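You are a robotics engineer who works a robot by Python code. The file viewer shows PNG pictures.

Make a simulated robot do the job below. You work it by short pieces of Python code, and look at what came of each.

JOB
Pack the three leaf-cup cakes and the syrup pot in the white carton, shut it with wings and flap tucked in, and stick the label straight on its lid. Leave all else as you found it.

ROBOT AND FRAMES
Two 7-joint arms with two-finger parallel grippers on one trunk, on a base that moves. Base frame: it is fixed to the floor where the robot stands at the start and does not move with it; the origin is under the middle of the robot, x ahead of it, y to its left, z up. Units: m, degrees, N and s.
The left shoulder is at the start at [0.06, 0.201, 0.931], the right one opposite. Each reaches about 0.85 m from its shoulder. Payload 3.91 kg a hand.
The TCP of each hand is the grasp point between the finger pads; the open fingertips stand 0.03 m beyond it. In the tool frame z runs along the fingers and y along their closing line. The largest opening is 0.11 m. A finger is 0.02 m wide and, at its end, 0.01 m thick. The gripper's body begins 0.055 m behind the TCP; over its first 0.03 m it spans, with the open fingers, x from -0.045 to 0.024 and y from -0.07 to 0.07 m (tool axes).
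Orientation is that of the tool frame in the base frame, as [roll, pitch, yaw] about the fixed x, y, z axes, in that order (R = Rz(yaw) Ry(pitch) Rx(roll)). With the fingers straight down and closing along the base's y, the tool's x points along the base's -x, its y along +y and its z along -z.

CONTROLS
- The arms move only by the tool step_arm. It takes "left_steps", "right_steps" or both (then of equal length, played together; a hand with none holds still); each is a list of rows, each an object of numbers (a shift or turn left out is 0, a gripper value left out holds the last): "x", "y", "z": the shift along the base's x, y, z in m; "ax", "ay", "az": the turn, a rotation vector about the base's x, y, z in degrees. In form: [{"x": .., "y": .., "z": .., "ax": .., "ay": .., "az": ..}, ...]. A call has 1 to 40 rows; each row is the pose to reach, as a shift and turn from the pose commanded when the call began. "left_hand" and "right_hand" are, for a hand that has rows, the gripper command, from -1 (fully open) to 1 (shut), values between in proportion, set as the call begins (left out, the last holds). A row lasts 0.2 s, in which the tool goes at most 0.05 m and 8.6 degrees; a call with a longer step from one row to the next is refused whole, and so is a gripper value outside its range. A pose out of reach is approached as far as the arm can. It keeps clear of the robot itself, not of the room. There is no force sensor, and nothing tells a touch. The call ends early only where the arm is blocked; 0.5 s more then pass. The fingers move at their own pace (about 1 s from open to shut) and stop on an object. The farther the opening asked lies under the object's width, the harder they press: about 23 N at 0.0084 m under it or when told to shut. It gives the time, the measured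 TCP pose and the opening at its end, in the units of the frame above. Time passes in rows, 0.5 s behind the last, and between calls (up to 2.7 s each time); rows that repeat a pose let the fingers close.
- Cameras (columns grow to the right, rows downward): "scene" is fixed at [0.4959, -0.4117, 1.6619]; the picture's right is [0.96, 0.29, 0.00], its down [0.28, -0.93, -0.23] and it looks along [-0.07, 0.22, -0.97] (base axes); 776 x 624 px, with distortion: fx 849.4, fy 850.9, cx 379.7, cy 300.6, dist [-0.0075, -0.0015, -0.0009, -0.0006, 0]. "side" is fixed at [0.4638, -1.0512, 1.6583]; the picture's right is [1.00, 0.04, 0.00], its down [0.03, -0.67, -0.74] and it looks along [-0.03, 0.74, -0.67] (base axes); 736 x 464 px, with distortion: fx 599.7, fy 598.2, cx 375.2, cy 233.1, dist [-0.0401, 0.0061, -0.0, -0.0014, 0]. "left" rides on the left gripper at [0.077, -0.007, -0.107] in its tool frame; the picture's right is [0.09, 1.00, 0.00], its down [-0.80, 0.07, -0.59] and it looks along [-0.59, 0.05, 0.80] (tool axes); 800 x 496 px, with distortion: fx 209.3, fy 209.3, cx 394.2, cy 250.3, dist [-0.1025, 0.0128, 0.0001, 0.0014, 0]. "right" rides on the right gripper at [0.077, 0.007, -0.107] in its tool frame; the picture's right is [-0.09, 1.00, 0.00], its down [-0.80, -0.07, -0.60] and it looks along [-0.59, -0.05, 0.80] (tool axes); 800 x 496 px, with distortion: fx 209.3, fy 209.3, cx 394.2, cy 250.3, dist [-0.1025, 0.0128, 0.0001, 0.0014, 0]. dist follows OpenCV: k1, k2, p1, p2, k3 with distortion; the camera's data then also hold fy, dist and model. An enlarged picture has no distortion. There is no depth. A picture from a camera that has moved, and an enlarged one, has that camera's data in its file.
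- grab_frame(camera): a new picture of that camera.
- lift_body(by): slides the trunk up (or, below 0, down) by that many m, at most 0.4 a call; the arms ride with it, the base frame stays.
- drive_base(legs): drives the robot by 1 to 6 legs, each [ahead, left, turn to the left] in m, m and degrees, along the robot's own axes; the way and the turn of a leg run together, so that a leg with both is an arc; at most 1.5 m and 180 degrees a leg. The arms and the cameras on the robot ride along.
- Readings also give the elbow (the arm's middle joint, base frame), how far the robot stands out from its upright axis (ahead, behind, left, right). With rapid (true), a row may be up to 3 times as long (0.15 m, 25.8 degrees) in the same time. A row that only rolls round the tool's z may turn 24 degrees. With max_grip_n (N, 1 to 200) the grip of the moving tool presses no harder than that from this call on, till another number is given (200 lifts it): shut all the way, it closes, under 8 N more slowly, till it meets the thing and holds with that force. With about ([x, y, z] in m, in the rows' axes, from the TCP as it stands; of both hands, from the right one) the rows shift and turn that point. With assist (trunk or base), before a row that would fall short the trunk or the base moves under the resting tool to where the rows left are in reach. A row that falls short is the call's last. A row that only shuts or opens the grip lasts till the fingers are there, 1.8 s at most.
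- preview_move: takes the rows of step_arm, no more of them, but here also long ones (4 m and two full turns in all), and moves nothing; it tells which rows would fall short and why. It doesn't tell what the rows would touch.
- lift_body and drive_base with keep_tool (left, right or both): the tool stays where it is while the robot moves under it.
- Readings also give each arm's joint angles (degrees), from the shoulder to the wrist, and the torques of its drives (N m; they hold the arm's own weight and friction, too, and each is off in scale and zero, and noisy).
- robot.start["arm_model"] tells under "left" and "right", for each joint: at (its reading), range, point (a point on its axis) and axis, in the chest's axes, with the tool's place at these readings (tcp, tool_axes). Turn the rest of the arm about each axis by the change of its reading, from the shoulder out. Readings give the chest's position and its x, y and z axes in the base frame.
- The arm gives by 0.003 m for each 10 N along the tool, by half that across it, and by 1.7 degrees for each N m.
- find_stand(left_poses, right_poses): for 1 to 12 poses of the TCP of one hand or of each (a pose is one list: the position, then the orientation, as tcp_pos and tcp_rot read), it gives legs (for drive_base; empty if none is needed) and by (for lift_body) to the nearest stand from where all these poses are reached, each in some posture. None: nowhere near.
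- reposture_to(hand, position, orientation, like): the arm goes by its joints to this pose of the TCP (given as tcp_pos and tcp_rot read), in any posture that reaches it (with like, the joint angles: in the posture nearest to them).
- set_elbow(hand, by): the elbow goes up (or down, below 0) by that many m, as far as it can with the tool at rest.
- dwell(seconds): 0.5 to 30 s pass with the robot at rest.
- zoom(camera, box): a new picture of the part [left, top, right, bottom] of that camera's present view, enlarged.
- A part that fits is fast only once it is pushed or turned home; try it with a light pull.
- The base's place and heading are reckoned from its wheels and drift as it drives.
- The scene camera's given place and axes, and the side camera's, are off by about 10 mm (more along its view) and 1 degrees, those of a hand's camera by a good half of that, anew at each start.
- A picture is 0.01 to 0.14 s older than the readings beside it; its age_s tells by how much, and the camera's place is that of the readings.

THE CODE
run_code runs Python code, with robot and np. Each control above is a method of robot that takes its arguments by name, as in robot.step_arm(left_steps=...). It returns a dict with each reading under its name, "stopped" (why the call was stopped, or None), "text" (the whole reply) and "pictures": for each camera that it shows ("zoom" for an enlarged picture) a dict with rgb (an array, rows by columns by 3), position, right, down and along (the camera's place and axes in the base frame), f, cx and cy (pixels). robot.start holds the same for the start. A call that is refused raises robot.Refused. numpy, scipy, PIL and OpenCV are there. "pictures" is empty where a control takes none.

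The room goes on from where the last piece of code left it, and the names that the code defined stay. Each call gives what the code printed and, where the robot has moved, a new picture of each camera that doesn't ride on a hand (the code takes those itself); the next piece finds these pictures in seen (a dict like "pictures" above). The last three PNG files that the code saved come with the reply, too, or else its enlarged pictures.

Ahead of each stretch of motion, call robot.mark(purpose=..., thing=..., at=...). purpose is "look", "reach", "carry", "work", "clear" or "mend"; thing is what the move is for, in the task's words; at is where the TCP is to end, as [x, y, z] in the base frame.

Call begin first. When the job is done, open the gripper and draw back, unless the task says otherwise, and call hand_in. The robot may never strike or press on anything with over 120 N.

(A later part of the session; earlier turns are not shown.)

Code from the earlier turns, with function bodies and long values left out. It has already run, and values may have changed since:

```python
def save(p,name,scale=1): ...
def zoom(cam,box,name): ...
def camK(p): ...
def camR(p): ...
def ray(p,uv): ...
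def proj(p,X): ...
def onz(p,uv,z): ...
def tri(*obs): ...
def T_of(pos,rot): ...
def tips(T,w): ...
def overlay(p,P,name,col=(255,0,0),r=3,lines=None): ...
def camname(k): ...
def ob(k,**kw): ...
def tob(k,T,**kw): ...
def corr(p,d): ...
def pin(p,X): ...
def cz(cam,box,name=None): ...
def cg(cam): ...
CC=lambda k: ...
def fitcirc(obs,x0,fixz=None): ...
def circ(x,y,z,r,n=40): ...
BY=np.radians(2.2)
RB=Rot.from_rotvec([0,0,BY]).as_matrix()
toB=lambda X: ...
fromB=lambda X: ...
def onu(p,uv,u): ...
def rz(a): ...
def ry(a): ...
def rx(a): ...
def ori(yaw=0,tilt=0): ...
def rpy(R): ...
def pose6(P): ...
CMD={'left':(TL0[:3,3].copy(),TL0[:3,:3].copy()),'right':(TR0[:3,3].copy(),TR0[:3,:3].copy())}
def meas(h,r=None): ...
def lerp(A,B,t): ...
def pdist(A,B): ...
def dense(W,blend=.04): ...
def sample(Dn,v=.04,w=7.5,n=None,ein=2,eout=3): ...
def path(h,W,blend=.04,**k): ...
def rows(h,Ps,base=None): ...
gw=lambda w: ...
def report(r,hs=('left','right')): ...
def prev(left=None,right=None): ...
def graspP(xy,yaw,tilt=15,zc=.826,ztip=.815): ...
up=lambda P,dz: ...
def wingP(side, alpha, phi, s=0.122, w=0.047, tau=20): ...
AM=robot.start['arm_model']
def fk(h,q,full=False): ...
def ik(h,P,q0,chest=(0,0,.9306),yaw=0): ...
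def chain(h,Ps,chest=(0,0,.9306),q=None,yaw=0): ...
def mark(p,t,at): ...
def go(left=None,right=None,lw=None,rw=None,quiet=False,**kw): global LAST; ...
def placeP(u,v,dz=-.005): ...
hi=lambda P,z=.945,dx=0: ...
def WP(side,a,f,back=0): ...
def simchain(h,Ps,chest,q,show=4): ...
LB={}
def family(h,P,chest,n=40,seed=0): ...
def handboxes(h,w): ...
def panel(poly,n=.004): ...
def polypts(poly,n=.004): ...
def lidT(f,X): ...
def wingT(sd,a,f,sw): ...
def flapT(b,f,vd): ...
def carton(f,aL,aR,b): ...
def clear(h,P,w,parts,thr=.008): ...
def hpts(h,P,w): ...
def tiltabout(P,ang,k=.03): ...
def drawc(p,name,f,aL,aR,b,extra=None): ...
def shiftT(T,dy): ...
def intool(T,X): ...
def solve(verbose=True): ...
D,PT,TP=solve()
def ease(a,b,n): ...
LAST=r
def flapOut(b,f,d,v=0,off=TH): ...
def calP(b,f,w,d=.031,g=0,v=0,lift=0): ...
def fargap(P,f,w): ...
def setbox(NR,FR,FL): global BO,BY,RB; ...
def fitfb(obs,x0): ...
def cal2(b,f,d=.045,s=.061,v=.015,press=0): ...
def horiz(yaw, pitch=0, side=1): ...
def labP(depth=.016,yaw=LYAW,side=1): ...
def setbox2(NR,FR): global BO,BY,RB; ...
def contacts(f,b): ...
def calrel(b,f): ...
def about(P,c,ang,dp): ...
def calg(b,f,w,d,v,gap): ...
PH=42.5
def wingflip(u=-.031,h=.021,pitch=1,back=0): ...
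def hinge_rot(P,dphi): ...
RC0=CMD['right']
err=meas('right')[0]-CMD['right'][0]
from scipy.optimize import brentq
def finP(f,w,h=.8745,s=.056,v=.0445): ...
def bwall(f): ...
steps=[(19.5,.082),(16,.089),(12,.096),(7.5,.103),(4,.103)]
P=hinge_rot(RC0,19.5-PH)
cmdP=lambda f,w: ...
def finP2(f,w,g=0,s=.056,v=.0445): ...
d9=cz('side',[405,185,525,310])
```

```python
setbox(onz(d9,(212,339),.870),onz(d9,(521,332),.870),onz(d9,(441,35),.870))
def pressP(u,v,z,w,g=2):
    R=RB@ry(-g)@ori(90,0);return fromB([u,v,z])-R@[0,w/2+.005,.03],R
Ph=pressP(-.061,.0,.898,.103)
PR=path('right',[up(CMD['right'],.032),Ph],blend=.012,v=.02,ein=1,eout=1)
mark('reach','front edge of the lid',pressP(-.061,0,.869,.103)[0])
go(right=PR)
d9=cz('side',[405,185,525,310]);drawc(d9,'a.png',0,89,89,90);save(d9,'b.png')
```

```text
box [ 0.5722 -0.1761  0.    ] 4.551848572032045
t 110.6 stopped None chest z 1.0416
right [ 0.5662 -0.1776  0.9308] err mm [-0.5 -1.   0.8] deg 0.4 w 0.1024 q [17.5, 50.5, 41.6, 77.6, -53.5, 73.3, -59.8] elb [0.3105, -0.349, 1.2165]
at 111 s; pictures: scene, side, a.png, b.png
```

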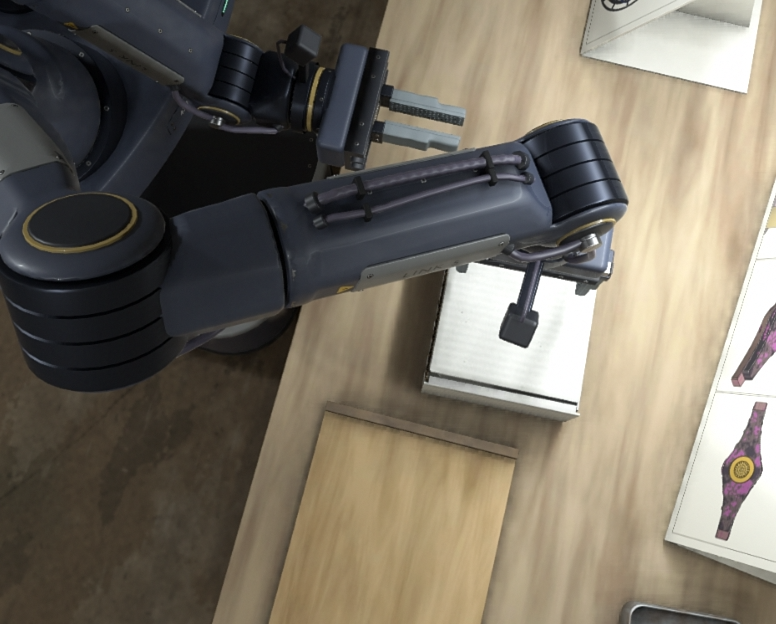

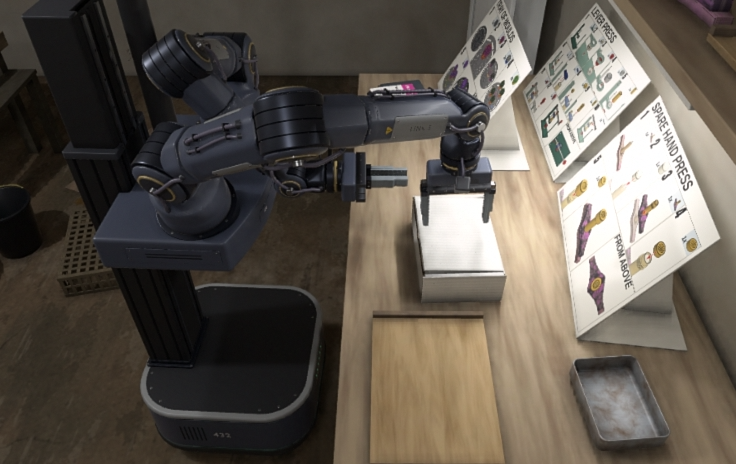

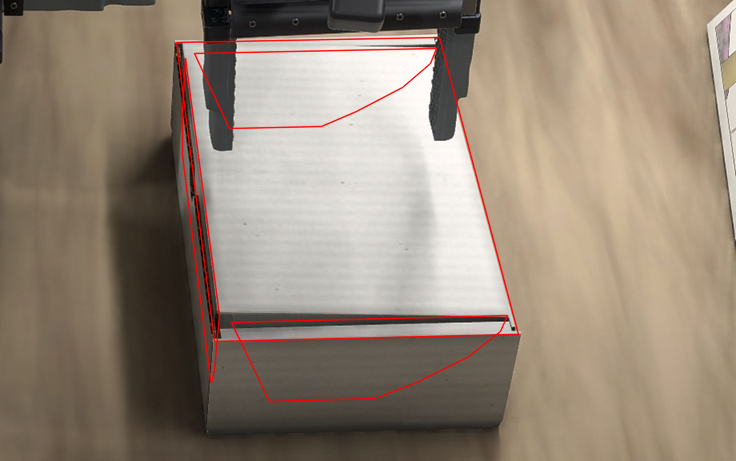

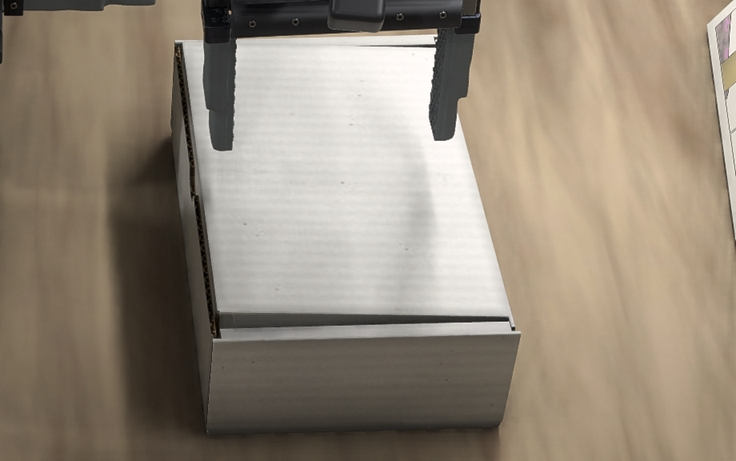

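```python
Pp=pressP(-.061,0,.8675,.103)
mark('work','lid of the carton',Pp[0])
go(right=path('right',[Pp],v=.011,ein=0,eout=3))
print(LAST['right_joint torques']);m=meas('right');print('tip',toB(m[0]+m[1]@[0,.056,.03]))
d9=cz('side',[405,185,525,310]);drawc(d9,'a.png',0,89,89,90);save(d9,'b.png')
zl=cz('left',[330,170,640,340],'c.png')
```

```text
t 112.0 stopped None chest z 1.0416
right [ 0.5658 -0.1772  0.9   ] err mm [-0.9 -0.6  0.5] deg 0.6 w 0.103 q [17.8, 52.9, 39.8, 78.7, -54.9, 70.1, -58.7] elb [0.3194, -0.3468, 1.2048]
[-5.68, -15.59, 3.76, -3.59, -0.37, -0.26, -0.06]
tip [-0.0616 -0.0002  0.8684]
at 112 s; pictures: scene, side, a.png, b.png, c.png
```

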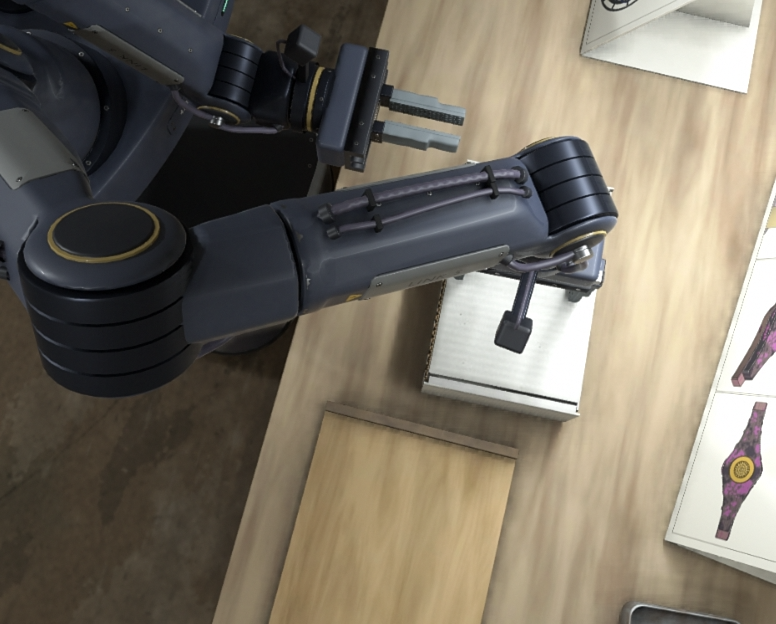

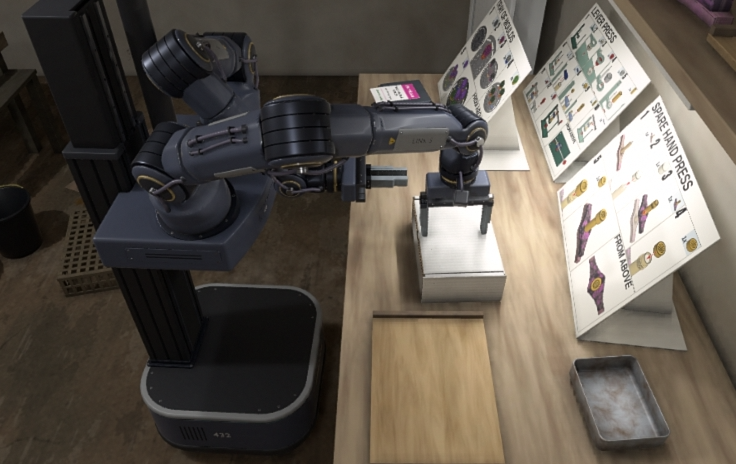

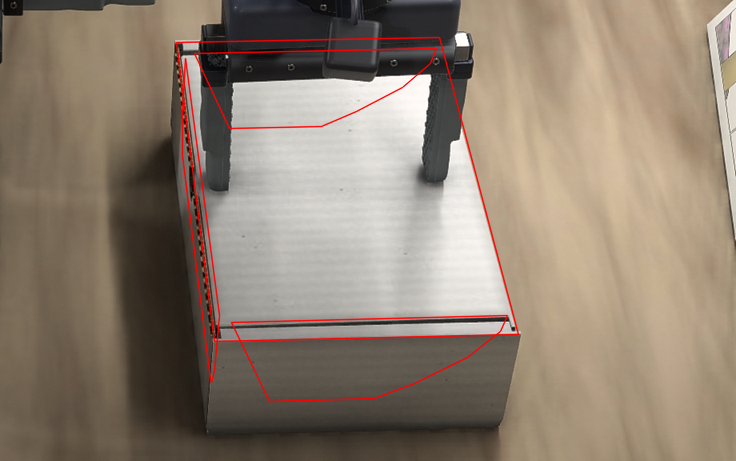

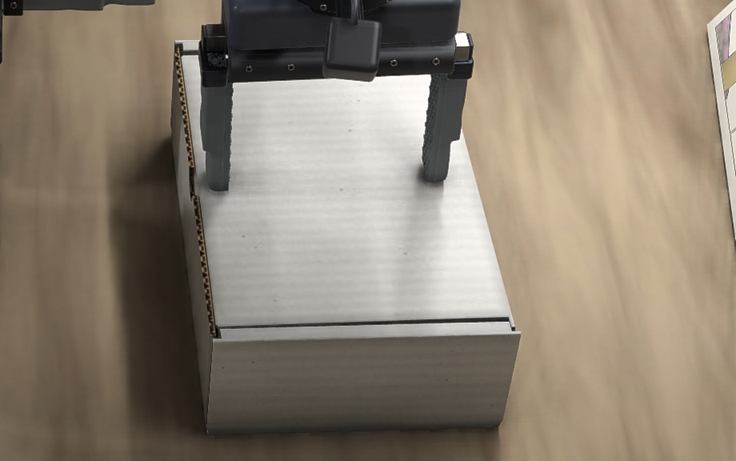

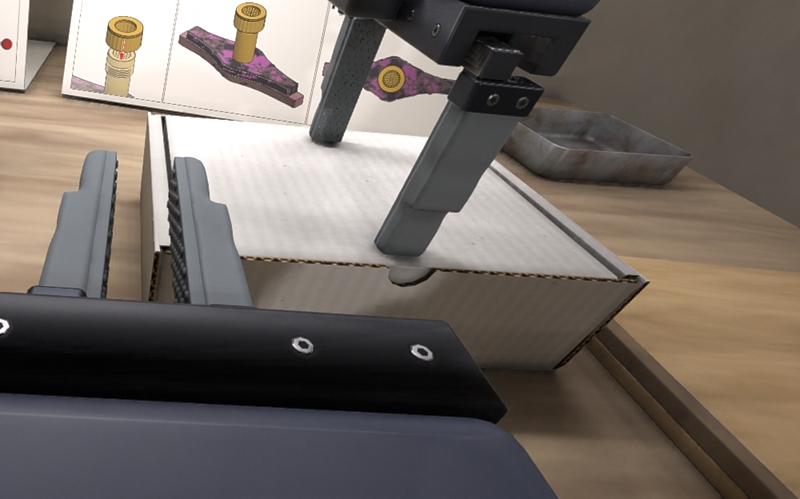

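```python
sd_=cg('side')
for uv in((110,290),(62,293),(128,250),(35,250),(170,170)): print(uv,onz(sd_,uv,0))
def placeL(side,dz=0,pitch=10): 
    R=horiz(np.degrees(BY),pitch,side);tip=fromB([-.0575+.016,0,.883+dz]);return tip-.03*R[:,2],R
def simpath(h,W,ch,q,w=8):
    Ps=sample(dense(W,.03),v=.04,w=w,ein=0,eout=0);Q=[];E=[]
    for P in Ps:
        q,e,a=ik(h,P,q,ch);Q.append(q);E.append(e)
    Q=np.array(Q);lo,hi=np.array(AM[h]['range']).T
    return Q,max(E),np.minimum(Q-lo,hi-Q).min(0),np.abs(np.diff(Q,axis=0)).max()
qL=np.array(LAST['left_joint angles'],float)
for side in(1,-1):
  for dx,dy,dz in((-.1,-.1,0),(-.1,-.1,-.08),(-.15,-.05,-.08),(0,-.2,-.08)):
    ch=np.array([dx,dy,1.0416+dz]);P0=(CMD['left'][0]+[dx,dy,dz],CMD['left'][1])
    Q,e,m,stp=simpath('left',[P0,up(labP(-.05,side=side),.02),labP(side=side)],ch,qL)
    Q2,e2,m2,stp2=simpath('left',[labP(side=side),up(labP(-.02,side=side),.06),placeL(side,.06),placeL(side)],ch,Q[-1])
    print(side,(dx,dy,dz),'err %.1f %.1f'%(e,e2),'margin',np.round(np.minimum(m,m2)),'step %.0f %.0f'%(stp,stp2))
    for q in(Q[-1],Q2[-1]): print('     ',np.round(q),np.round(fk('left',q,True)[2][3]+[0,0,ch[2]],2))
```

```text
(110, 290) [-0.6026  0.4065  0.    ]
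(62, 293) [-0.7775  0.3824  0.    ]
(128, 250) [-0.6106  0.6216  0.    ]
(35, 250) [-0.988   0.6034  0.    ]
(170, 170) [-0.6035  1.1592  0.    ]
1 (-0.1, -0.1, 0) err 0.0 0.0 margin [43.  8. 64. 11.  3. 11.  8.] step 14 18
      [ -15.  107.  -79.  122. -154.   92.  161.] [0.37 0.09 0.98]
      [ -79.  107.  -69.   88. -101.   15.   97.] [ 0.12 -0.13  1.06]
1 (-0.1, -0.1, -0.08) err 1.0 9.7 margin [43. 12. 52.  5.  0. 12.  0.] step 23 76
      [ -19.  105.  -93.  128. -164.   90.  172.] [0.37 0.07 0.92]
      [ -50.   66.  -16.   91. -122.   57.   58.] [0.26 0.03 1.17]
1 (-0.15, -0.05, -0.08) err 0.0 7.7 margin [44. 11. 53. 10.  0. 26.  0.] step 25 42
      [ -32.  105.  -90.  125. -164.   75.  168.] [0.34 0.01 0.94]
      [ -55.   77.  -28.   72. -107.   44.   50.] [ 0.25 -0.02  1.13]
1 (0, -0.2, -0.08) err 22.2 17.8 margin [42.  0. 50.  0.  0.  0.  0.] step 20 181
      [   9.   97.  -95.  125. -164.  115.  172.] [0.39 0.24 0.9 ]
      [ -13.   57.   26.  122. -144.   92.   50.] [0.33 0.21 1.16]
-1 (-0.1, -0.1, 0) err 0.0 0.0 margin [42.  8. 60.  9.  5. 12. 89.] step 11 21
      [ -15.  107.  -79.  122. -154.   92.  -19.] [0.37 0.09 0.98]
      [ -79.  108.  -69.   88. -101.   15.  -83.] [ 0.12 -0.13  1.05]
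-1 (-0.1, -0.1, -0.08) err 0.0 9.1 margin [41.  0. 36.  4.  0. 15. 45.] step 10 89
      [ -19.  110.  -97.  128. -162.   89.   -2.] [0.36 0.07 0.89]
      [ -50.   66.  -16.   91. -122.   57. -122.] [0.26 0.03 1.17]
-1 (-0.15, -0.05, -0.08) err 0.0 7.2 margin [42.  0. 44. 10.  0. 33. 37.] step 8 56
      [ -32.  108.  -92.  125. -163.   74.   -9.] [0.33 0.01 0.92]
      [ -55.   77.  -28.   72. -107.   44. -130.] [ 0.25 -0.02  1.13]
-1 (0, -0.2, -0.08) err 16.8 13.2 margin [41.  0. 22.  0.  0.  0. 41.] step 27 122
      [  13.  112. -107.  125. -153.  111.   11.] [0.36 0.23 0.82]
      [ -18.   55.   20.  122. -142.   89. -126.] [0.32 0.19 1.17]
at 112 s; pictures: none, as the robot has not moved
```

```python
side=1
for dx,dy,dz in((-.1,-.1,0),(-.12,-.08,0),(-.15,0,0),(-.15,-.08,0),(-.1,-.1,-.08)):
  ch=np.array([dx,dy,1.0416+dz])
  for q0 in([40,50,0,128,-25,-90,-105],[65,55,25,128,-35,-80,-120]):
    q=ik('left',up(labP(-.04),.0),np.array(q0,float),ch)[0]
    Q,e,m,stp=simpath('left',[labP(-.04),labP()],ch,q)
    Q2,e2,m2,stp2=simpath('left',[labP(),up(labP(-.0),.06),placeL(side,.06),placeL(side),(placeL(side)[0]-[.05,0,0],placeL(side)[1])],ch,Q[-1])
    print((dx,dy,dz),'err %.1f %.1f'%(e,e2),'margin',np.round(np.minimum(m,m2)),'step %.0f %.0f'%(stp,stp2))
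    for q in(q,Q2[-3]): print('     ',np.round(q),np.round(fk('left',q,True)[2][3]+[0,0,ch[2]],2))
```

```text
(-0.1, -0.1, 0) err 0.0 0.0 margin [ 85.  38. 117.  18. 133.  20.  28.] step 5 7
      [  46.   52.   -5.  130.  -32. -100. -107.] [0.25 0.45 1.17]
      [ -15.   76.   30.   90.   31.  -83. -144.] [0.37 0.15 1.15]
(-0.1, -0.1, 0) err 0.0 0.0 margin [ 62.  29.  98.  18. 126.  17.  14.] step 4 7
      [  70.   55.   21.  130.  -41.  -87. -124.] [0.16 0.51 1.14]
      [  -4.   85.   48.   90.   18.  -89. -158.] [0.39 0.19 1.08]
(-0.12, -0.08, 0) err 0.0 0.0 margin [ 88.  36. 116.  21. 132.  21.  26.] step 5 7
      [  42.   54.   -2.  130.  -27.  -99. -109.] [0.26 0.44 1.17]
      [ -17.   78.   30.   83.   32.  -80. -146.] [0.38 0.14 1.14]
(-0.12, -0.08, 0) err 0.0 0.0 margin [ 65.  27.  98.  21. 130.  20.  12.] step 5 7
      [  65.   57.   23.  130.  -36.  -88. -127.] [0.18 0.51 1.13]
      [  -6.   87.   48.   83.   18.  -86. -160.] [0.39 0.17 1.07]
(-0.15, 0, 0) err 0.0 0.0 margin [ 95.  25. 110.  23. 133.  16.  15.] step 5 9
      [  34.   61.    9.  130.  -15. -104. -119.] [0.3  0.42 1.14]
      [ -24.   90.   37.   59.   31.  -75. -157.] [0.37 0.08 1.09]
(-0.15, 0, 0) err 0.0 0.0 margin [ 77.  23.  97.  23. 138.  18.  11.] step 5 9
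      [  53.   66.   27.  130.  -26.  -98. -138.] [0.24 0.48 1.08]
      [ -21.   92.   42.   59.   26.  -76. -160.] [0.37 0.08 1.08]
(-0.15, -0.08, 0) err 0.0 0.0 margin [ 91.  35. 119.  26. 132.  25.  24.] step 5 7
      [  40.   54.   -0.  126.  -23.  -95. -109.] [0.27 0.43 1.17]
      [ -17.   79.   28.   76.   32.  -74. -148.] [0.38 0.13 1.14]
(-0.15, -0.08, 0) err 0.0 0.0 margin [ 69.  28. 100.  26. 134.  26.  12.] step 5 7
      [  62.   58.   25.  126.  -32.  -85. -127.] [0.19 0.5  1.13]
      [  -7.   87.   47.   76.   19.  -80. -160.] [0.39 0.17 1.08]
(-0.1, -0.1, -0.08) err 0.0 0.0 margin [ 88.  51. 120.  15. 121.  29.  26.] step 5 8
      [  43.   34.   -3.  138.  -29.  -89. -104.] [0.2  0.42 1.18]
      [ -21.   63.   26.   92.   43.  -77. -146.] [0.34 0.15 1.14]
(-0.1, -0.1, -0.08) err 0.0 0.0 margin [ 62.  44. 101.  15. 131.  21.  15.] step 5 8
      [  70.   37.   27.  138.  -33.  -81. -118.] [0.13 0.48 1.15]
      [ -10.   71.   45.   92.   32.  -85. -157.] [0.37 0.19 1.08]
at 112 s; pictures: none, as the robot has not moved
```

```python
DB=np.array([-.11,-.09,0]);ch=DB+[0,0,1.0416]
Ppre=up(labP(-.05),.03)
qt=ik('left',Ppre,np.array([44,52,-4,130,-30,-99,-108.]),ch)[0];print(np.round(qt),Ppre[0])
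for t in np.linspace(0,1,11):
    q=qL+(qt-qL)*t;p,R,pts=fk('left',q,True);H=hpts('left',(p+ch,R),.02)
    print(round(t,1),np.round(p+ch,3),'zmin %.3f xmax %.3f'%(H[:,2].min(),H[:,0].max()),'elb',np.round(pts[3]+[0,0,ch[2]],2),'wr',np.round(pts[5]+[0,0,ch[2]],2))
def pressC(u,v,z,g=25):
    R=RB@ry(-g)@ori(90,0);return fromB([u,v,z])-R@[0,.009,.03],R
chain('right',[pressC(.04,0,.93),pressC(.045,0,.872),pressC(-.05,0,.872)],ch)
```

```text
[  43.   47.   -4.  135.  -30.  -98. -108.] [0.308  0.3085 0.9066]
0.0 [ 0.332 -0.148  0.916] zmin 0.871 xmax 0.363 elb [ 0.07 -0.11  1.18] wr [ 0.24 -0.07  0.92]
0.1 [ 0.33  -0.053  0.83 ] zmin 0.807 xmax 0.366 elb [ 0.15 -0.09  1.2 ] wr [ 0.27 -0.03  0.91]
0.2 [0.287 0.005 0.759] zmin 0.727 xmax 0.319 elb [ 0.21 -0.05  1.21] wr [0.29 0.01 0.91]
0.3 [0.234 0.02  0.713] zmin 0.679 xmax 0.306 elb [0.27 0.   1.21] wr [0.31 0.05 0.91]
0.4 [0.199 0.003 0.697] zmin 0.667 xmax 0.290 elb [0.32 0.07 1.21] wr [0.31 0.1  0.9 ]
0.5 [ 0.201 -0.022  0.707] zmin 0.672 xmax 0.281 elb [0.34 0.14 1.21] wr [0.32 0.14 0.9 ]
0.6 [ 0.237 -0.026  0.736] zmin 0.699 xmax 0.296 elb [0.35 0.21 1.21] wr [0.31 0.19 0.9 ]
0.7 [0.29  0.009 0.774] zmin 0.739 xmax 0.324 elb [0.35 0.28 1.2 ] wr [0.3  0.23 0.9 ]
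0.8 [0.333 0.086 0.817] zmin 0.773 xmax 0.370 elb [0.32 0.35 1.2 ] wr [0.28 0.27 0.9 ]
0.9 [0.343 0.194 0.861] zmin 0.802 xmax 0.377 elb [0.28 0.4  1.2 ] wr [0.25 0.31 0.9 ]
1.0 [0.308 0.308 0.907] zmin 0.839 xmax 0.340 elb [0.24 0.44 1.2 ] wr [0.22 0.34 0.91]
r [ 0.608 -0.173  0.961] [  0.  65.  37.  49. -64.  62. -60.] err 0.0 0.0 elb [ 0.25 -0.34  1.18] wr [ 0.52 -0.18  1.15]
r [ 0.613 -0.173  0.903] [  2.  70.  35.  50. -67.  57. -58.] err 0.0 0.0 elb [ 0.27 -0.34  1.15] wr [ 0.53 -0.18  1.09]
r [ 0.518 -0.18   0.903] [  6.  55.  32.  81. -72.  49. -39.] err 0.0 0.0 elb [ 0.22 -0.39  1.21] wr [ 0.43 -0.19  1.09]
at 112 s; pictures: none, as the robot has not moved
```

```python
ch0=np.array(LAST['chest position'])
for pit0,z0,pit1,z1,x0 in((45,1.0,45,1.0,.44),(55,1.0,55,1.0,.44),(50,1.02,40,1.0,.46)):
    A=(np.array([x0,.02,z0]),ry(pit0)@CMD['left'][1])
    Q,e,m,stp=simpath('left',[CMD['left'],A],ch0,qL);qa=Q[-1]
    B=(np.array([.32,.30,z1]),horiz(17,pit1,1))
    qt=ik('left',B,np.array([44,40,-4,120,-30,-50,-108.]),ch)[0];print(pit0,np.round(qa),np.round(qt),e,stp)
    for t in np.linspace(0,1,6):
        q=qa+(qt-qa)*t;p,R,pts=fk('left',q,True);H=hpts('left',(p+ch,R),.02)
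        print('  ',round(t,1),np.round(p+ch,3),'zmin %.3f xmax %.3f'%(H[:,2].min(),H[:,0].max()),'elb',np.round(pts[3]+[0,0,ch[2]],2))
```

```text
45 [-72.  33. -37. 120. -69.  27. -81.] [-55.   7. -83. 127. -12.  -1. -93.] 0.0032953397648143377 31.447588168424566
   0.0 [ 0.329 -0.069  1.   ] zmin 0.971 xmax 0.358 elb [0.11 0.13 1.37]
   0.2 [0.346 0.    1.002] zmin 0.970 xmax 0.378 elb [0.12 0.17 1.37]
   0.4 [0.355 0.068 1.005] zmin 0.969 xmax 0.390 elb [0.11 0.2  1.38]
   0.6 [0.356 0.14  1.006] zmin 0.969 xmax 0.392 elb [0.11 0.23 1.38]
   0.8 [0.347 0.218 1.006] zmin 0.969 xmax 0.382 elb [0.1  0.26 1.37]
   1.0 [0.32 0.3  1.  ] zmin 0.965 xmax 0.357 elb [0.08 0.28 1.37]
55 [ -59.   30.  -23.  114.  -52.   35. -103.] [ 27.   2.   5. 120. -41.  19. -65.] 0.0030053200877691822 31.686019771525125
   0.0 [ 0.329 -0.069  1.   ] zmin 0.969 xmax 0.361 elb [0.14 0.17 1.37]
   0.2 [ 0.351 -0.003  0.99 ] zmin 0.956 xmax 0.389 elb [0.16 0.22 1.36]
   0.4 [0.363 0.069 0.985] zmin 0.949 xmax 0.396 elb [0.16 0.27 1.36]
   0.6 [0.363 0.146 0.986] zmin 0.949 xmax 0.398 elb [0.14 0.31 1.35]
   0.8 [0.349 0.224 0.991] zmin 0.954 xmax 0.382 elb [0.1  0.32 1.35]
   1.0 [0.32 0.3  1.  ] zmin 0.964 xmax 0.355 elb [0.07 0.32 1.36]
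50 [ -62.   30.  -28.  113.  -55.   34. -100.] [  27.    1.    2.  130.   29.  -10. -138.] 0.003060408180931101 29.855740566706636
   0.0 [ 0.349 -0.069  1.02 ] zmin 0.990 xmax 0.377 elb [0.14 0.16 1.37]
   0.2 [ 0.349 -0.02   0.987] zmin 0.952 xmax 0.391 elb [0.16 0.22 1.36]
   0.4 [0.356 0.032 0.98 ] zmin 0.943 xmax 0.388 elb [0.15 0.27 1.36]
   0.6 [0.365 0.103 0.986] zmin 0.950 xmax 0.401 elb [0.13 0.31 1.36]
   0.8 [0.359 0.197 0.995] zmin 0.960 xmax 0.396 elb [0.1  0.32 1.35]
   1.0 [0.32 0.3  1.  ] zmin 0.965 xmax 0.357 elb [0.07 0.32 1.36]
at 112 s; pictures: none, as the robot has not moved
```

```python
P0=(CMD['left'][0]+DB,CMD['left'][1]);Pend=up(labP(-.045),.004)
def orient(yaw,pitch,roll):  # roll 0: camera up; 90: camera left
    return horiz(yaw,pitch,1)@rz(90-roll)
print(pdist((P0[0],orient(3.4,1,0)),P0))
res_=[]
for pit in(45,55,65):
  for yaw in(0,-20):
    for zm in(.93,.98):
      W=[P0,(np.array([.33,-.03,zm]),orient(yaw,pit,35)),(np.array([.33,.17,zm]),orient(yaw/2+8,pit-10,65)),Pend]
      Q,e,m,stp=simpath('left',W,ch,qL)
      print(pit,yaw,zm,len(Q),'err %.1f step %.0f'%(e,stp),np.round(m),np.round(Q[-1]),np.round(fk('left',Q[-1],True)[2][3]+[0,0,ch[2]],2))
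```

```text
(np.float64(0.0), np.float64(0.03138776163735354))
45 0 0.93 18 err 14.1 step 76 [ 12.   0.  52.   9.   0.  38. 103.] [ 117.  118.   88.  130. -164.   26.  -61.] [-0.08  0.4   0.8 ]
45 0 0.98 18 err 14.1 step 65 [ 12.   0.  47.   8.   0.  44. 103.] [ 117.  118.   88.  130. -164.   26.  -61.] [-0.08  0.4   0.8 ]
45 -20 0.93 19 err 14.1 step 30 [ 12.   0.  55.  10.   0.  53. 101.] [ 117.  118.   88.  130. -164.   26.  -61.] [-0.08  0.4   0.8 ]
45 -20 0.98 19 err 14.1 step 33 [ 12.   0.  54.   9.   0.  56. 105.] [ 117.  118.   88.  130. -164.   26.  -61.] [-0.08  0.4   0.8 ]
55 0 0.93 20 err 14.1 step 41 [ 12.   0.  52.  10.   0.  49. 105.] [ 117.  118.   88.  130. -164.   26.  -61.] [-0.08  0.4   0.8 ]
55 0 0.98 20 err 14.1 step 57 [ 12.   0.  51.   9.   0.  47. 107.] [ 117.  118.   88.  130. -164.   26.  -61.] [-0.08  0.4   0.8 ]
55 -20 0.93 21 err 14.1 step 31 [ 12.   0.  56.  11.   0.  55. 105.] [ 117.  118.   88.  130. -164.   26.  -61.] [-0.08  0.4   0.8 ]
55 -20 0.98 21 err 14.1 step 52 [ 12.   0.  54.  10.   0.  57. 106.] [ 117.  118.   88.  130. -164.   26.  -61.] [-0.08  0.4   0.8 ]
65 0 0.93 22 err 14.1 step 44 [ 12.   0.  52.  11.   0.  50. 106.] [ 117.  118.   88.  130. -164.   26.  -61.] [-0.08  0.4   0.8 ]
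65 0 0.98 22 err 14.1 step 56 [12.  0. 53. 11.  0. 51. 93.] [ 117.  118.   88.  130. -164.   26.  -61.] [-0.08  0.4   0.8 ]
65 -20 0.93 23 err 14.1 step 40 [ 12.   0.  56.  12.   0.  57. 106.] [ 117.  118.   88.  130. -164.   26.  -61.] [-0.08  0.4   0.8 ]
65 -20 0.98 23 err 14.1 step 66 [ 12.   0.  54.  11.   0.  56. 107.] [ 117.  118.   88.  130. -164.   26.  -61.] [-0.08  0.4   0.8 ]
at 112 s; pictures: none, as the robot has not moved
```

```python
import itertools,time
t0=time.time()
for pit,yaw,yaw2,ym in itertools.product((60,72),(-20,0),(20,35,50),(.17,)):
      W=[P0,(np.array([.34,-.03,.96]),orient(yaw,pit,35)),(np.array([.34,ym,.96]),orient(yaw2,pit-15,65)),Pend]
      Q,e,m,stp=simpath('left',W,ch,qL)
      print(pit,yaw,yaw2,len(Q),'err %.1f step %.0f'%(e,stp),np.round(m),np.round(Q[-1]),np.round(fk('left',Q[-1],True)[2][3]+[0,0,ch[2]],2))
print(time.time()-t0);print(np.round(Q))
```

```text
60 -20 20 22 err 14.1 step 86 [ 12.   0.  51.  11.   0.  38. 109.] [ 117.  118.   88.  130. -164.   26.  -61.] [-0.08  0.4   0.8 ]
60 -20 35 24 err 5.5 step 150 [43.  1. 64. 11.  0. 14.  0.] [ -17.  106.  -73.  131. -151.  101.  160.] [0.37 0.08 0.99]
60 -20 50 26 err 0.0 step 36 [ 43.  11.  50.  11.  27.  14. 114.] [ -17.  106.  -73.  131.   29. -101.  -20.] [0.37 0.08 0.98]
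60 0 20 21 err 14.1 step 88 [ 12.   0.  49.  11.   0.  38. 109.] [ 117.  118.   88.  130. -164.   26.  -61.] [-0.08  0.4   0.8 ]
60 0 35 22 err 5.7 step 150 [43.  1. 64. 11.  0. 14.  0.] [ -17.  106.  -73.  131. -151.  101.  160.] [0.37 0.08 0.99]
60 0 50 24 err 4.4 step 103 [43.  9. 68. 11.  0. 14.  6.] [ -17.  106.  -73.  131. -151.  101.  160.] [0.37 0.08 0.99]
72 -20 20 25 err 0.0 step 33 [ 43.  22.  57.  11.  32.   9. 127.] [ -13.   96.  -67.  131.   22. -106.  -31.] [0.39 0.12 1.04]
72 -20 35 27 err 0.0 step 31 [ 43.  16.  54.  11.  32.  12. 136.] [ -15.  102.  -71.  131.   26. -103.  -24.] [0.38 0.1  1.01]
72 -20 50 28 err 5.9 step 139 [43.  5. 66. 11.  0. 14.  0.] [ -17.  106.  -73.  131. -151.  101.  160.] [0.37 0.08 0.99]
72 0 20 23 err 14.1 step 87 [12.  0. 48. 11.  0. 39. 85.] [ 117.  118.   88.  130. -164.   26.  -61.] [-0.08  0.4   0.8 ]
72 0 35 25 err 14.1 step 83 [12.  0. 50. 11.  0. 39. 86.] [ 117.  118.   88.  130. -164.   26.  -61.] [-0.08  0.4   0.8 ]
72 0 50 27 err 0.0 step 27 [43. 16. 61. 11. 55. 12. 87.] [ -15.  102.  -71.  131.   27. -103.  -24.] [0.38 0.1  1.  ]
45.64137053489685
[[ -86.   80.  -38.  117. -108.   50.    5.]
 [ -84.   73.  -38.  119. -109.   44.    3.]
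 [ -83.   67.  -39.  121. -108.   38.   -1.]
 [ -81.   61.  -40.  121. -105.   31.   -7.]
 [ -78.   55.  -41.  121.  -97.   25.  -18.]
 [ -72.   47.  -37.  120.  -84.   23.  -36.]
 [ -62.   40.  -30.  118.  -70.   26.  -53.]
 [ -52.   35.  -21.  116.  -58.   29.  -69.]
 [ -43.   32.  -15.  113.  -47.   33.  -80.]
 [ -38.   29.  -13.  112.  -40.   36.  -85.]
 [ -38.   28.  -16.  113.  -40.   36.  -79.]
 [ -41.   27.  -20.  115.  -42.   35.  -70.]
 [ -43.   26.  -25.  117.  -45.   34.  -62.]
 [ -45.   26.  -29.  118.  -47.   33.  -54.]
 [ -46.   26.  -33.  119.  -49.   33.  -46.]
 [ -48.   27.  -37.  119.  -51.   33.  -39.]
 [ -49.   27.  -40.  119.  -51.   33.  -33.]
 [ -49.   28.  -44.  119.  -52.   33.  -27.]
 [ -51.   29.  -49.  121.  -55.   30.  -18.]
 [ -60.   40.  -68.  126.  -61.   11.   -5.]
 [ -63.   61.  -83.  132.  -46.  -16.  -12.]
 [ -58.   73.  -86.  137.  -31.  -36.  -18.]
 [ -50.   82.  -85.  140.  -18.  -53.  -23.]
 [ -41.   88.  -81.  141.   -5.  -69.  -25.]
 [ -32.   94.  -77.  140.    7.  -83.  -26.]
 [ -23.   98.  -73.  136.   17.  -94.  -26.]
 [ -15.  102.  -71.  131.   27. -103.  -24.]]
at 112 s; pictures: none, as the robot has not moved
```

```python
for pit,roll,zA,yA in((55,20,1.0,.03),(60,30,1.02,.05),(50,0,1.0,.03)):
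  A=(np.array([.44,yA,zA]),orient(0,pit,roll))
  Q,e,m,stp=simpath('left',[CMD['left'],A],ch0,qL,w=6);qa=Q[-1];print(pit,roll,np.round(qa),e,stp)
  for Bz,Bp in((.03,0),(.06,10)):
    B=(labP(-.055)[0]+[0,0,Bz],horiz(17.2,Bp,1))
    qt=ik('left',B,np.array([44,50,-4,130,-30,-95,-108.]),ch)[0];print('  to',np.round(qt))
    for t in np.linspace(0,1,7):
        q=qa+(qt-qa)*t;p,R,pts=fk('left',q,True);H=hpts('left',(p+ch,R),.02)
        print('     ',round(t,1),np.round(p+ch,3),'zmin %.3f xmax %.3f'%(H[:,2].min(),H[:,0].max()),'elb',np.round(pts[3]+[0,0,ch[2]],2))
```

```text
55 20 [-59.  27. -26. 117. -54.  30. -83.] 0.0019460286371857875 19.26067964668492
  to [  44.   47.   -3.  135.  -30.  -99. -108.]
      0.0 [ 0.329 -0.059  1.   ] zmin 0.966 xmax 0.360 elb [0.14 0.18 1.37]
      0.2 [ 0.348 -0.041  0.942] zmin 0.905 xmax 0.385 elb [0.19 0.2  1.35]
      0.3 [ 0.363 -0.013  0.906] zmin 0.869 xmax 0.394 elb [0.23 0.23 1.33]
      0.5 [0.378 0.035 0.89 ] zmin 0.855 xmax 0.412 elb [0.26 0.27 1.3 ]
      0.7 [0.382 0.109 0.888] zmin 0.845 xmax 0.419 elb [0.27 0.33 1.27]
      0.8 [0.362 0.205 0.894] zmin 0.837 xmax 0.396 elb [0.27 0.39 1.23]
      1.0 [0.303 0.307 0.907] zmin 0.839 xmax 0.335 elb [0.24 0.44 1.2 ]
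  to [  41.   31.   -3.  140.  -24.  -79. -104.]
      0.0 [ 0.329 -0.059  1.   ] zmin 0.966 xmax 0.360 elb [0.14 0.18 1.37]
      0.2 [ 0.341 -0.033  0.952] zmin 0.915 xmax 0.377 elb [0.17 0.21 1.36]
      0.3 [0.353 0.001 0.924] zmin 0.887 xmax 0.385 elb [0.2  0.24 1.35]
      0.5 [0.365 0.052 0.914] zmin 0.878 xmax 0.400 elb [0.22 0.28 1.33]
      0.7 [0.369 0.123 0.915] zmin 0.881 xmax 0.406 elb [0.22 0.32 1.31]
      0.8 [0.352 0.212 0.923] zmin 0.876 xmax 0.387 elb [0.21 0.37 1.29]
      1.0 [0.303 0.307 0.937] zmin 0.879 xmax 0.338 elb [0.19 0.41 1.27]
60 30 [-54.  22. -22. 114. -42.  36. -89.] 0.0014194052125785263 16.07671600020082
  to [  44.   47.   -3.  135.  -30.  -99. -108.]
      0.0 [ 0.329 -0.039  1.02 ] zmin 0.985 xmax 0.362 elb [0.13 0.21 1.37]
      0.2 [ 0.362 -0.02   0.964] zmin 0.927 xmax 0.393 elb [0.18 0.22 1.36]
      0.3 [0.384 0.013 0.924] zmin 0.887 xmax 0.417 elb [0.22 0.24 1.34]
      0.5 [0.396 0.063 0.901] zmin 0.866 xmax 0.432 elb [0.25 0.28 1.31]
      0.7 [0.393 0.132 0.892] zmin 0.850 xmax 0.429 elb [0.27 0.33 1.27]
      0.8 [0.365 0.218 0.895] zmin 0.838 xmax 0.398 elb [0.26 0.39 1.24]
      1.0 [0.303 0.307 0.907] zmin 0.839 xmax 0.335 elb [0.24 0.44 1.2 ]
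  to [  41.   31.   -3.  140.  -24.  -79. -104.]
      0.0 [ 0.329 -0.039  1.02 ] zmin 0.985 xmax 0.362 elb [0.13 0.21 1.37]
      0.2 [ 0.352 -0.012  0.974] zmin 0.936 xmax 0.384 elb [0.17 0.23 1.36]
      0.3 [0.369 0.025 0.942] zmin 0.905 xmax 0.403 elb [0.19 0.26 1.35]
      0.5 [0.379 0.076 0.925] zmin 0.890 xmax 0.415 elb [0.21 0.29 1.33]
      0.7 [0.376 0.144 0.92 ] zmin 0.887 xmax 0.414 elb [0.22 0.33 1.31]
      0.8 [0.353 0.224 0.924] zmin 0.878 xmax 0.388 elb [0.21 0.37 1.29]
      1.0 [0.303 0.307 0.937] zmin 0.879 xmax 0.338 elb [0.19 0.41 1.27]
50 0 [ -94.   56.  -77.  121. -126.  -20.  -15.] 0.0013797053303086794 14.03615548695041
  to [  44.   47.   -3.  135.  -30.  -99. -108.]
      0.0 [ 0.329 -0.059  1.   ] zmin 0.971 xmax 0.356 elb [0.04 0.   1.31]
      0.2 [ 0.294 -0.022  0.891] zmin 0.856 xmax 0.368 elb [0.15 0.02 1.31]
      0.3 [ 0.266 -0.021  0.844] zmin 0.807 xmax 0.357 elb [0.24 0.08 1.3 ]
      0.5 [ 0.28  -0.014  0.845] zmin 0.809 xmax 0.346 elb [0.3  0.17 1.28]
      0.7 [0.322 0.043 0.867] zmin 0.818 xmax 0.356 elb [0.32 0.27 1.25]
      0.8 [0.344 0.161 0.889] zmin 0.826 xmax 0.379 elb [0.29 0.37 1.22]
      1.0 [0.303 0.307 0.907] zmin 0.839 xmax 0.335 elb [0.24 0.44 1.2 ]
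  to [  41.   31.   -3.  140.  -24.  -79. -104.]
      0.0 [ 0.329 -0.059  1.   ] zmin 0.971 xmax 0.356 elb [0.04 0.   1.31]
      0.2 [ 0.3   -0.021  0.902] zmin 0.867 xmax 0.367 elb [0.14 0.04 1.32]
      0.3 [ 0.28  -0.013  0.862] zmin 0.826 xmax 0.357 elb [0.22 0.1  1.32]
      0.5 [0.294 0.004 0.866] zmin 0.830 xmax 0.344 elb [0.27 0.19 1.31]
      0.7 [0.329 0.065 0.89 ] zmin 0.850 xmax 0.364 elb [0.27 0.28 1.29]
      0.8 [0.343 0.175 0.915] zmin 0.862 xmax 0.379 elb [0.24 0.35 1.28]
      1.0 [0.303 0.307 0.937] zmin 0.879 xmax 0.338 elb [0.19 0.41 1.27]
at 112 s; pictures: none, as the robot has not moved
```

```python
A=(np.array([.44,.05,1.02]),orient(0,60,30))
PL=path('left',[A],v=.03,w=6.5)
Rw=(np.array([.535,-.285,1.0]),RB@ry(-18)@ori(90,0))
PR=path('right',[up(CMD['right'],.06),Rw],blend=.04,n=len(PL))
prev(PL,PR)
mark('clear','white carton',Rw[0])
go(PL,PR,lw=.024)
d9=cz('side',[405,185,525,310]);drawc(d9,'a.png',0,89,89,90);save(d9,'b.png')
s9=cz('scene',[400,140,640,440],'c.png')
```

```text
every row is in reach
t 115.1 stopped None chest z 1.0416
left [0.4384 0.0504 1.02  ] err mm [-1.6  0.4  0. ] deg 0.3 w 0.0244 q [-56.2, 22.0, -24.9, 114.7, -40.7, 36.1, -89.7] elb [0.1276, 0.2095, 1.3693]
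right [ 0.5333 -0.2855  1.0014] err mm [-1.7 -0.5  1.4] deg 0.3 w 0.1027 q [38.9, 29.4, 48.4, 93.4, -49.6, 56.7, -70.6] elb [0.1899, -0.3998, 1.2807]
at 115 s; pictures: scene, side, a.png, b.png, c.png
```

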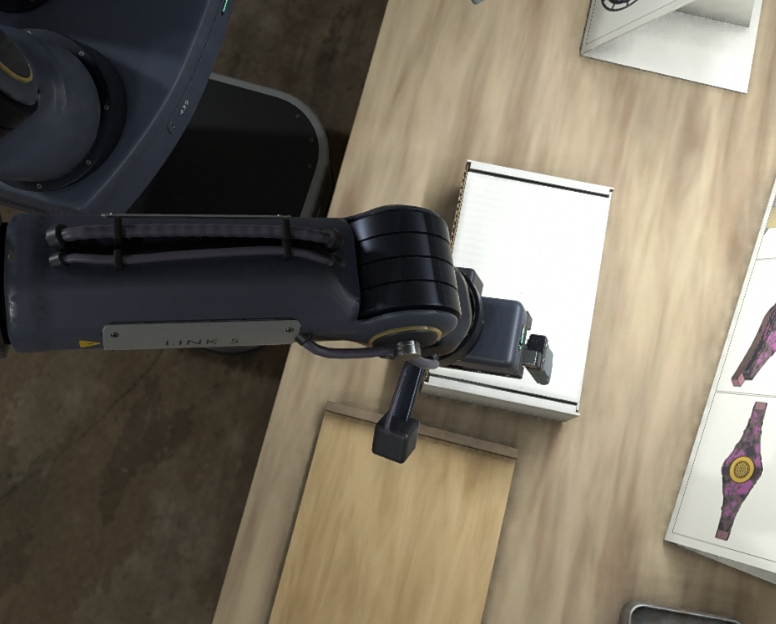

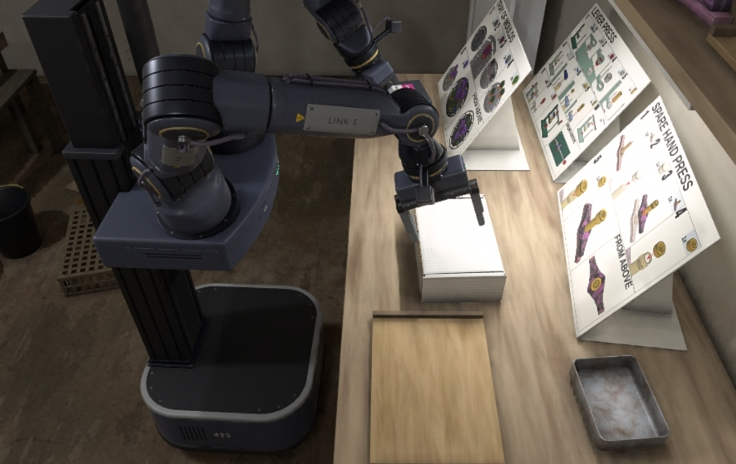

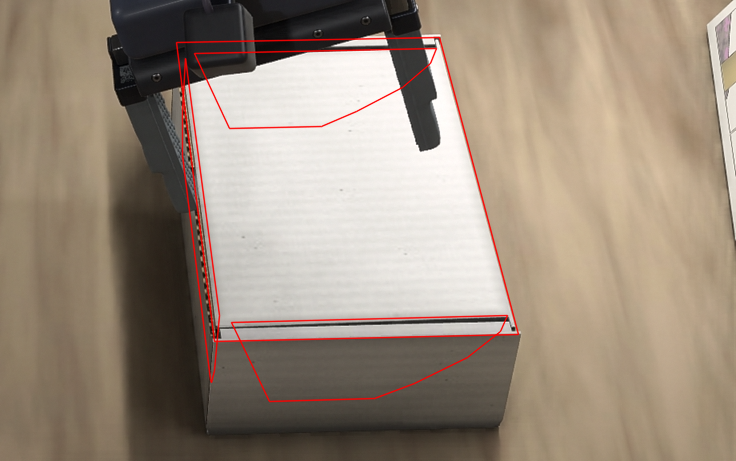

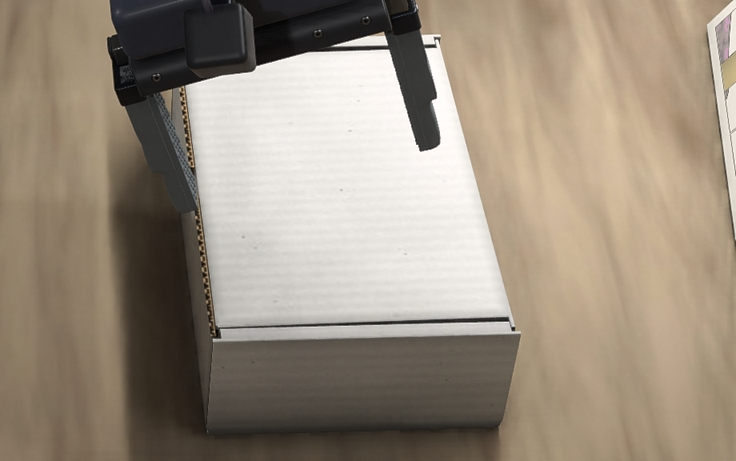

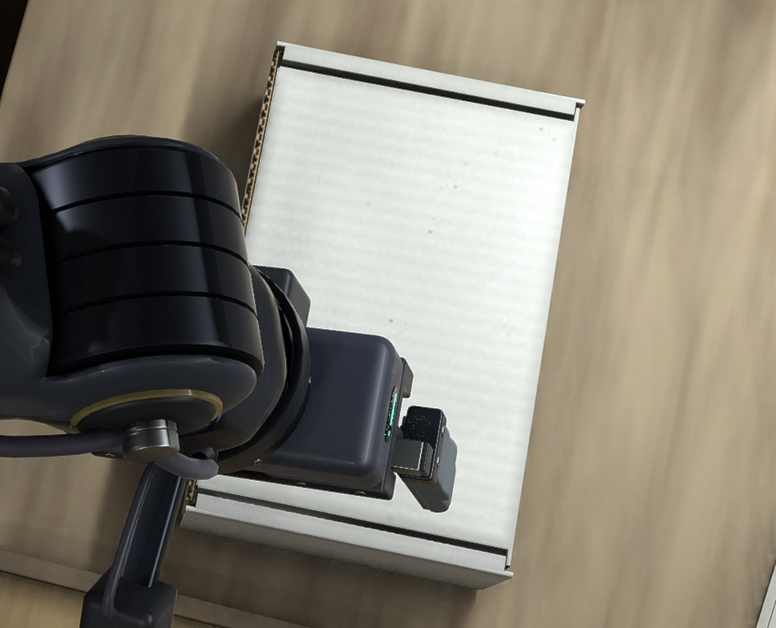

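```python
print(LAST['robot x, y, heading'])
mark('reach','label',labP()[0])
r=robot.drive_base(legs=[[-.11,-.09,0]]);LAST=r;print(r['text'])
for h in CMD: CMD[h]=meas(h)
sb=cz('scene',[30,80,330,400],'a.png');db=cz('side',[90,280,310,464],'b.png')
sh=np.r_[np.array(r['robot x, y, heading'][:2])-[-.0003,.0008],0]
Pscr=np.array([PT[i]+sh for i in('R1','R2','R3','L1','L2','L3','B1')])
overlay(sb,Pscr,'a.png',r=6);overlay(db,Pscr,'b.png',r=6);print(proj(sb,Pscr),proj(db,Pscr))
```

```text
[-0.0003, 0.0008, 0.0]
time_s: 116.8
left_tcp_pos: [0.3253, -0.0429, 1.0211]
left_tcp_rot: [164.1, -25.5, 33.8]
left_grip_width: 0.0244
left_joint angles: [-56.2, 22.0, -25.0, 114.7, -40.8, 36.2, -89.7]
left_joint torques: [-2.67, -6.4, 0.4, -5.51, -0.32, -0.15, 0.16]
left_elbow: [0.0153, 0.1152, 1.3698]
right_tcp_pos: [0.4234, -0.3761, 1.0005]
right_tcp_rot: [-161.9, 0.2, -85.2]
right_grip_width: 0.1027
right_joint angles: [38.8, 29.6, 48.3, 93.3, -49.7, 56.7, -70.6]
right_joint torques: [-4.01, -13.98, 4.21, -4.71, -0.1, -0.36, -0.02]
right_elbow: [0.0782, -0.4926, 1.2785]
trunk travel left (down, up): [-0.486, 0.104]
robot x, y, heading: [-0.1108, -0.0906, -0.0]
stands out: [0.603, 0.287, 0.297, 0.48]
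chest position: [-0.1107, -0.0935, 1.0418]
chest axes: [[1.0, 0.0025, -0.0014], [-0.0025, 1.0, 0.0009], [0.0014, -0.0009, 1.0]]
[[270.0852 530.9914]
 [327.6167 532.7722]
 [383.5907 503.6547]
 [474.6732 126.8577]
 [500.7773 174.7842]
 [496.8366 226.7467]
 [-13.8204 431.5603]] [[393.5438 396.8478]
 [443.2817 387.5315]
 [487.566  355.4984]
 [517.0581  89.6071]
 [542.3703 115.0987]
 [545.6103 148.0108]
 [138.047  373.8123]]
at 117 s; pictures: scene, side, a.png, b.png
```

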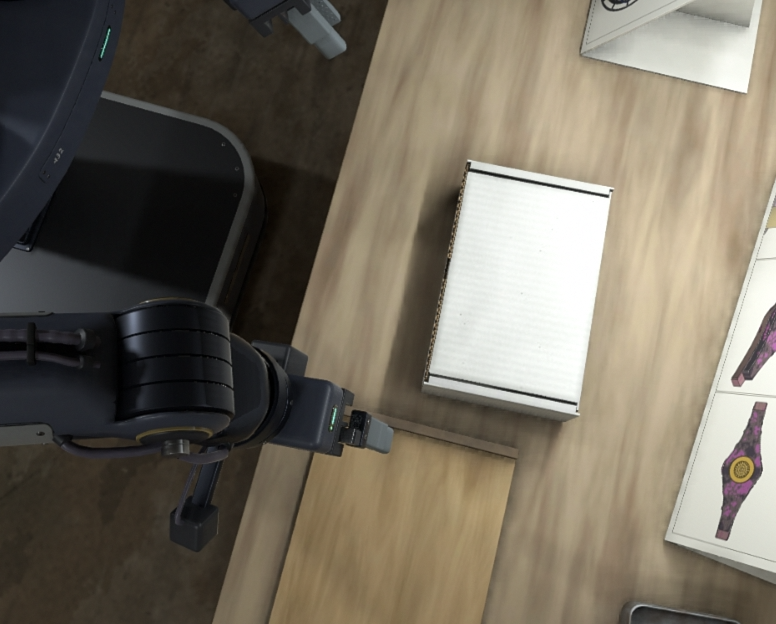

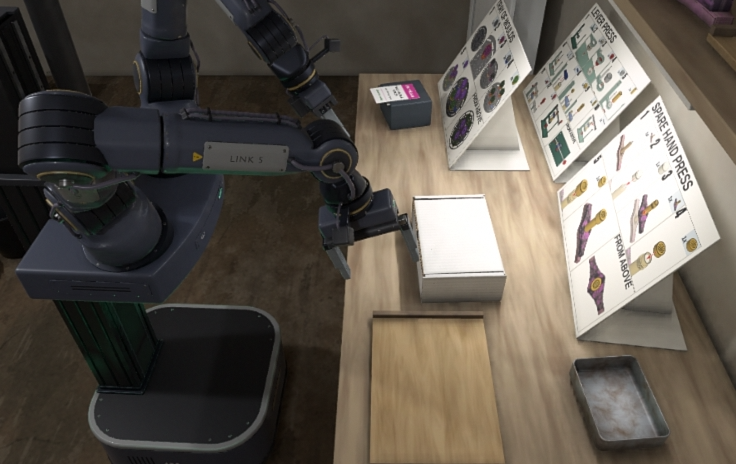

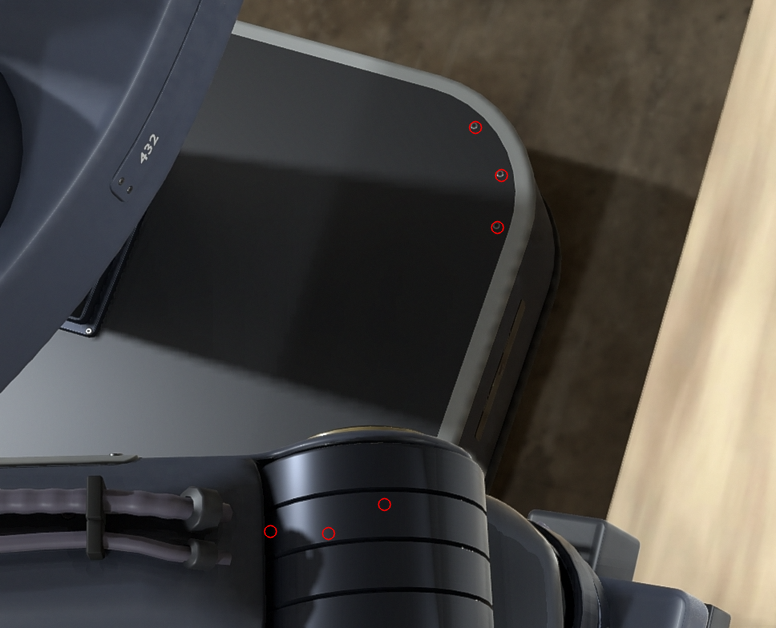

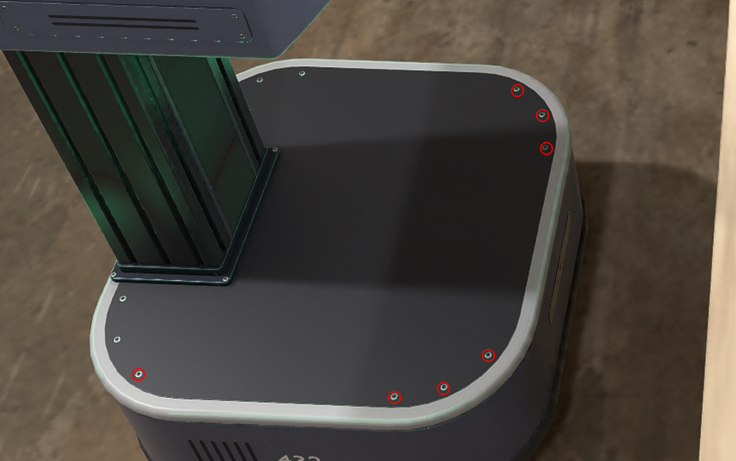

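```python
ch=np.array(LAST['chest position']);qa=np.array(LAST['left_joint angles'],float)
B=(labP(-.05)[0]+[0,0,.05],horiz(17.2,8,1))
qt=ik('left',B,np.array([44,40,-3,135,-26,-85,-106.]),ch)[0];print(np.round(qt))
for t in np.linspace(0,1,7):
    q=qa+(qt-qa)*t;p,R,pts=fk('left',q,True);H=hpts('left',(p+ch,R),.02)
    print('     ',round(t,1),np.round(p+ch,3),'zmin %.3f xmax %.3f'%(H[:,2].min(),H[:,0].max()))
r=robot.reposture_to(hand='left',position=[float(v) for v in B[0]],orientation=[float(v) for v in rpy(B[1])],like=[float(v) for v in qt]);LAST=r
CMD['left']=B;report(r)
zl=cz('left',[260,100,520,300],'a.png');dl=cz('side',[335,60,445,135],'b.png')
Lc4=np.array([LB[k] for k in 'abcd']);overlay(zl,Lc4,'a.png',lines=[(0,1),(1,2),(2,3),(3,0)],r=0)
```

```text
[  42.   35.   -2.  138.  -25.  -83. -105.]
      0.0 [ 0.326 -0.042  1.022] zmin 0.987 xmax 0.359
      0.2 [ 0.354 -0.017  0.974] zmin 0.937 xmax 0.385
      0.3 [0.374 0.02  0.94 ] zmin 0.903 xmax 0.407
      0.5 [0.385 0.072 0.92 ] zmin 0.885 xmax 0.421
      0.7 [0.383 0.141 0.913] zmin 0.878 xmax 0.421
      0.8 [0.36  0.223 0.915] zmin 0.867 xmax 0.395
      1.0 [0.308 0.308 0.927] zmin 0.867 xmax 0.342
t 121.2 stopped None chest z 1.0407
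left [0.3083 0.3093 0.9267] err mm [0.3 0.8 0.1] deg 0.1 w 0.0244 q [41.4, 34.6, -2.6, 138.3, -25.0, -82.5, -104.9] elb [0.0898, 0.3246, 1.2593]
right [ 0.4234 -0.376   1.0011] err mm [0.  0.1 0.6] deg 0.0 w 0.1027 q [38.8, 29.5, 48.4, 93.2, -49.6, 56.8, -70.6] elb [0.0775, -0.494, 1.281]
at 121 s; pictures: scene, side, b.png, a.png
```

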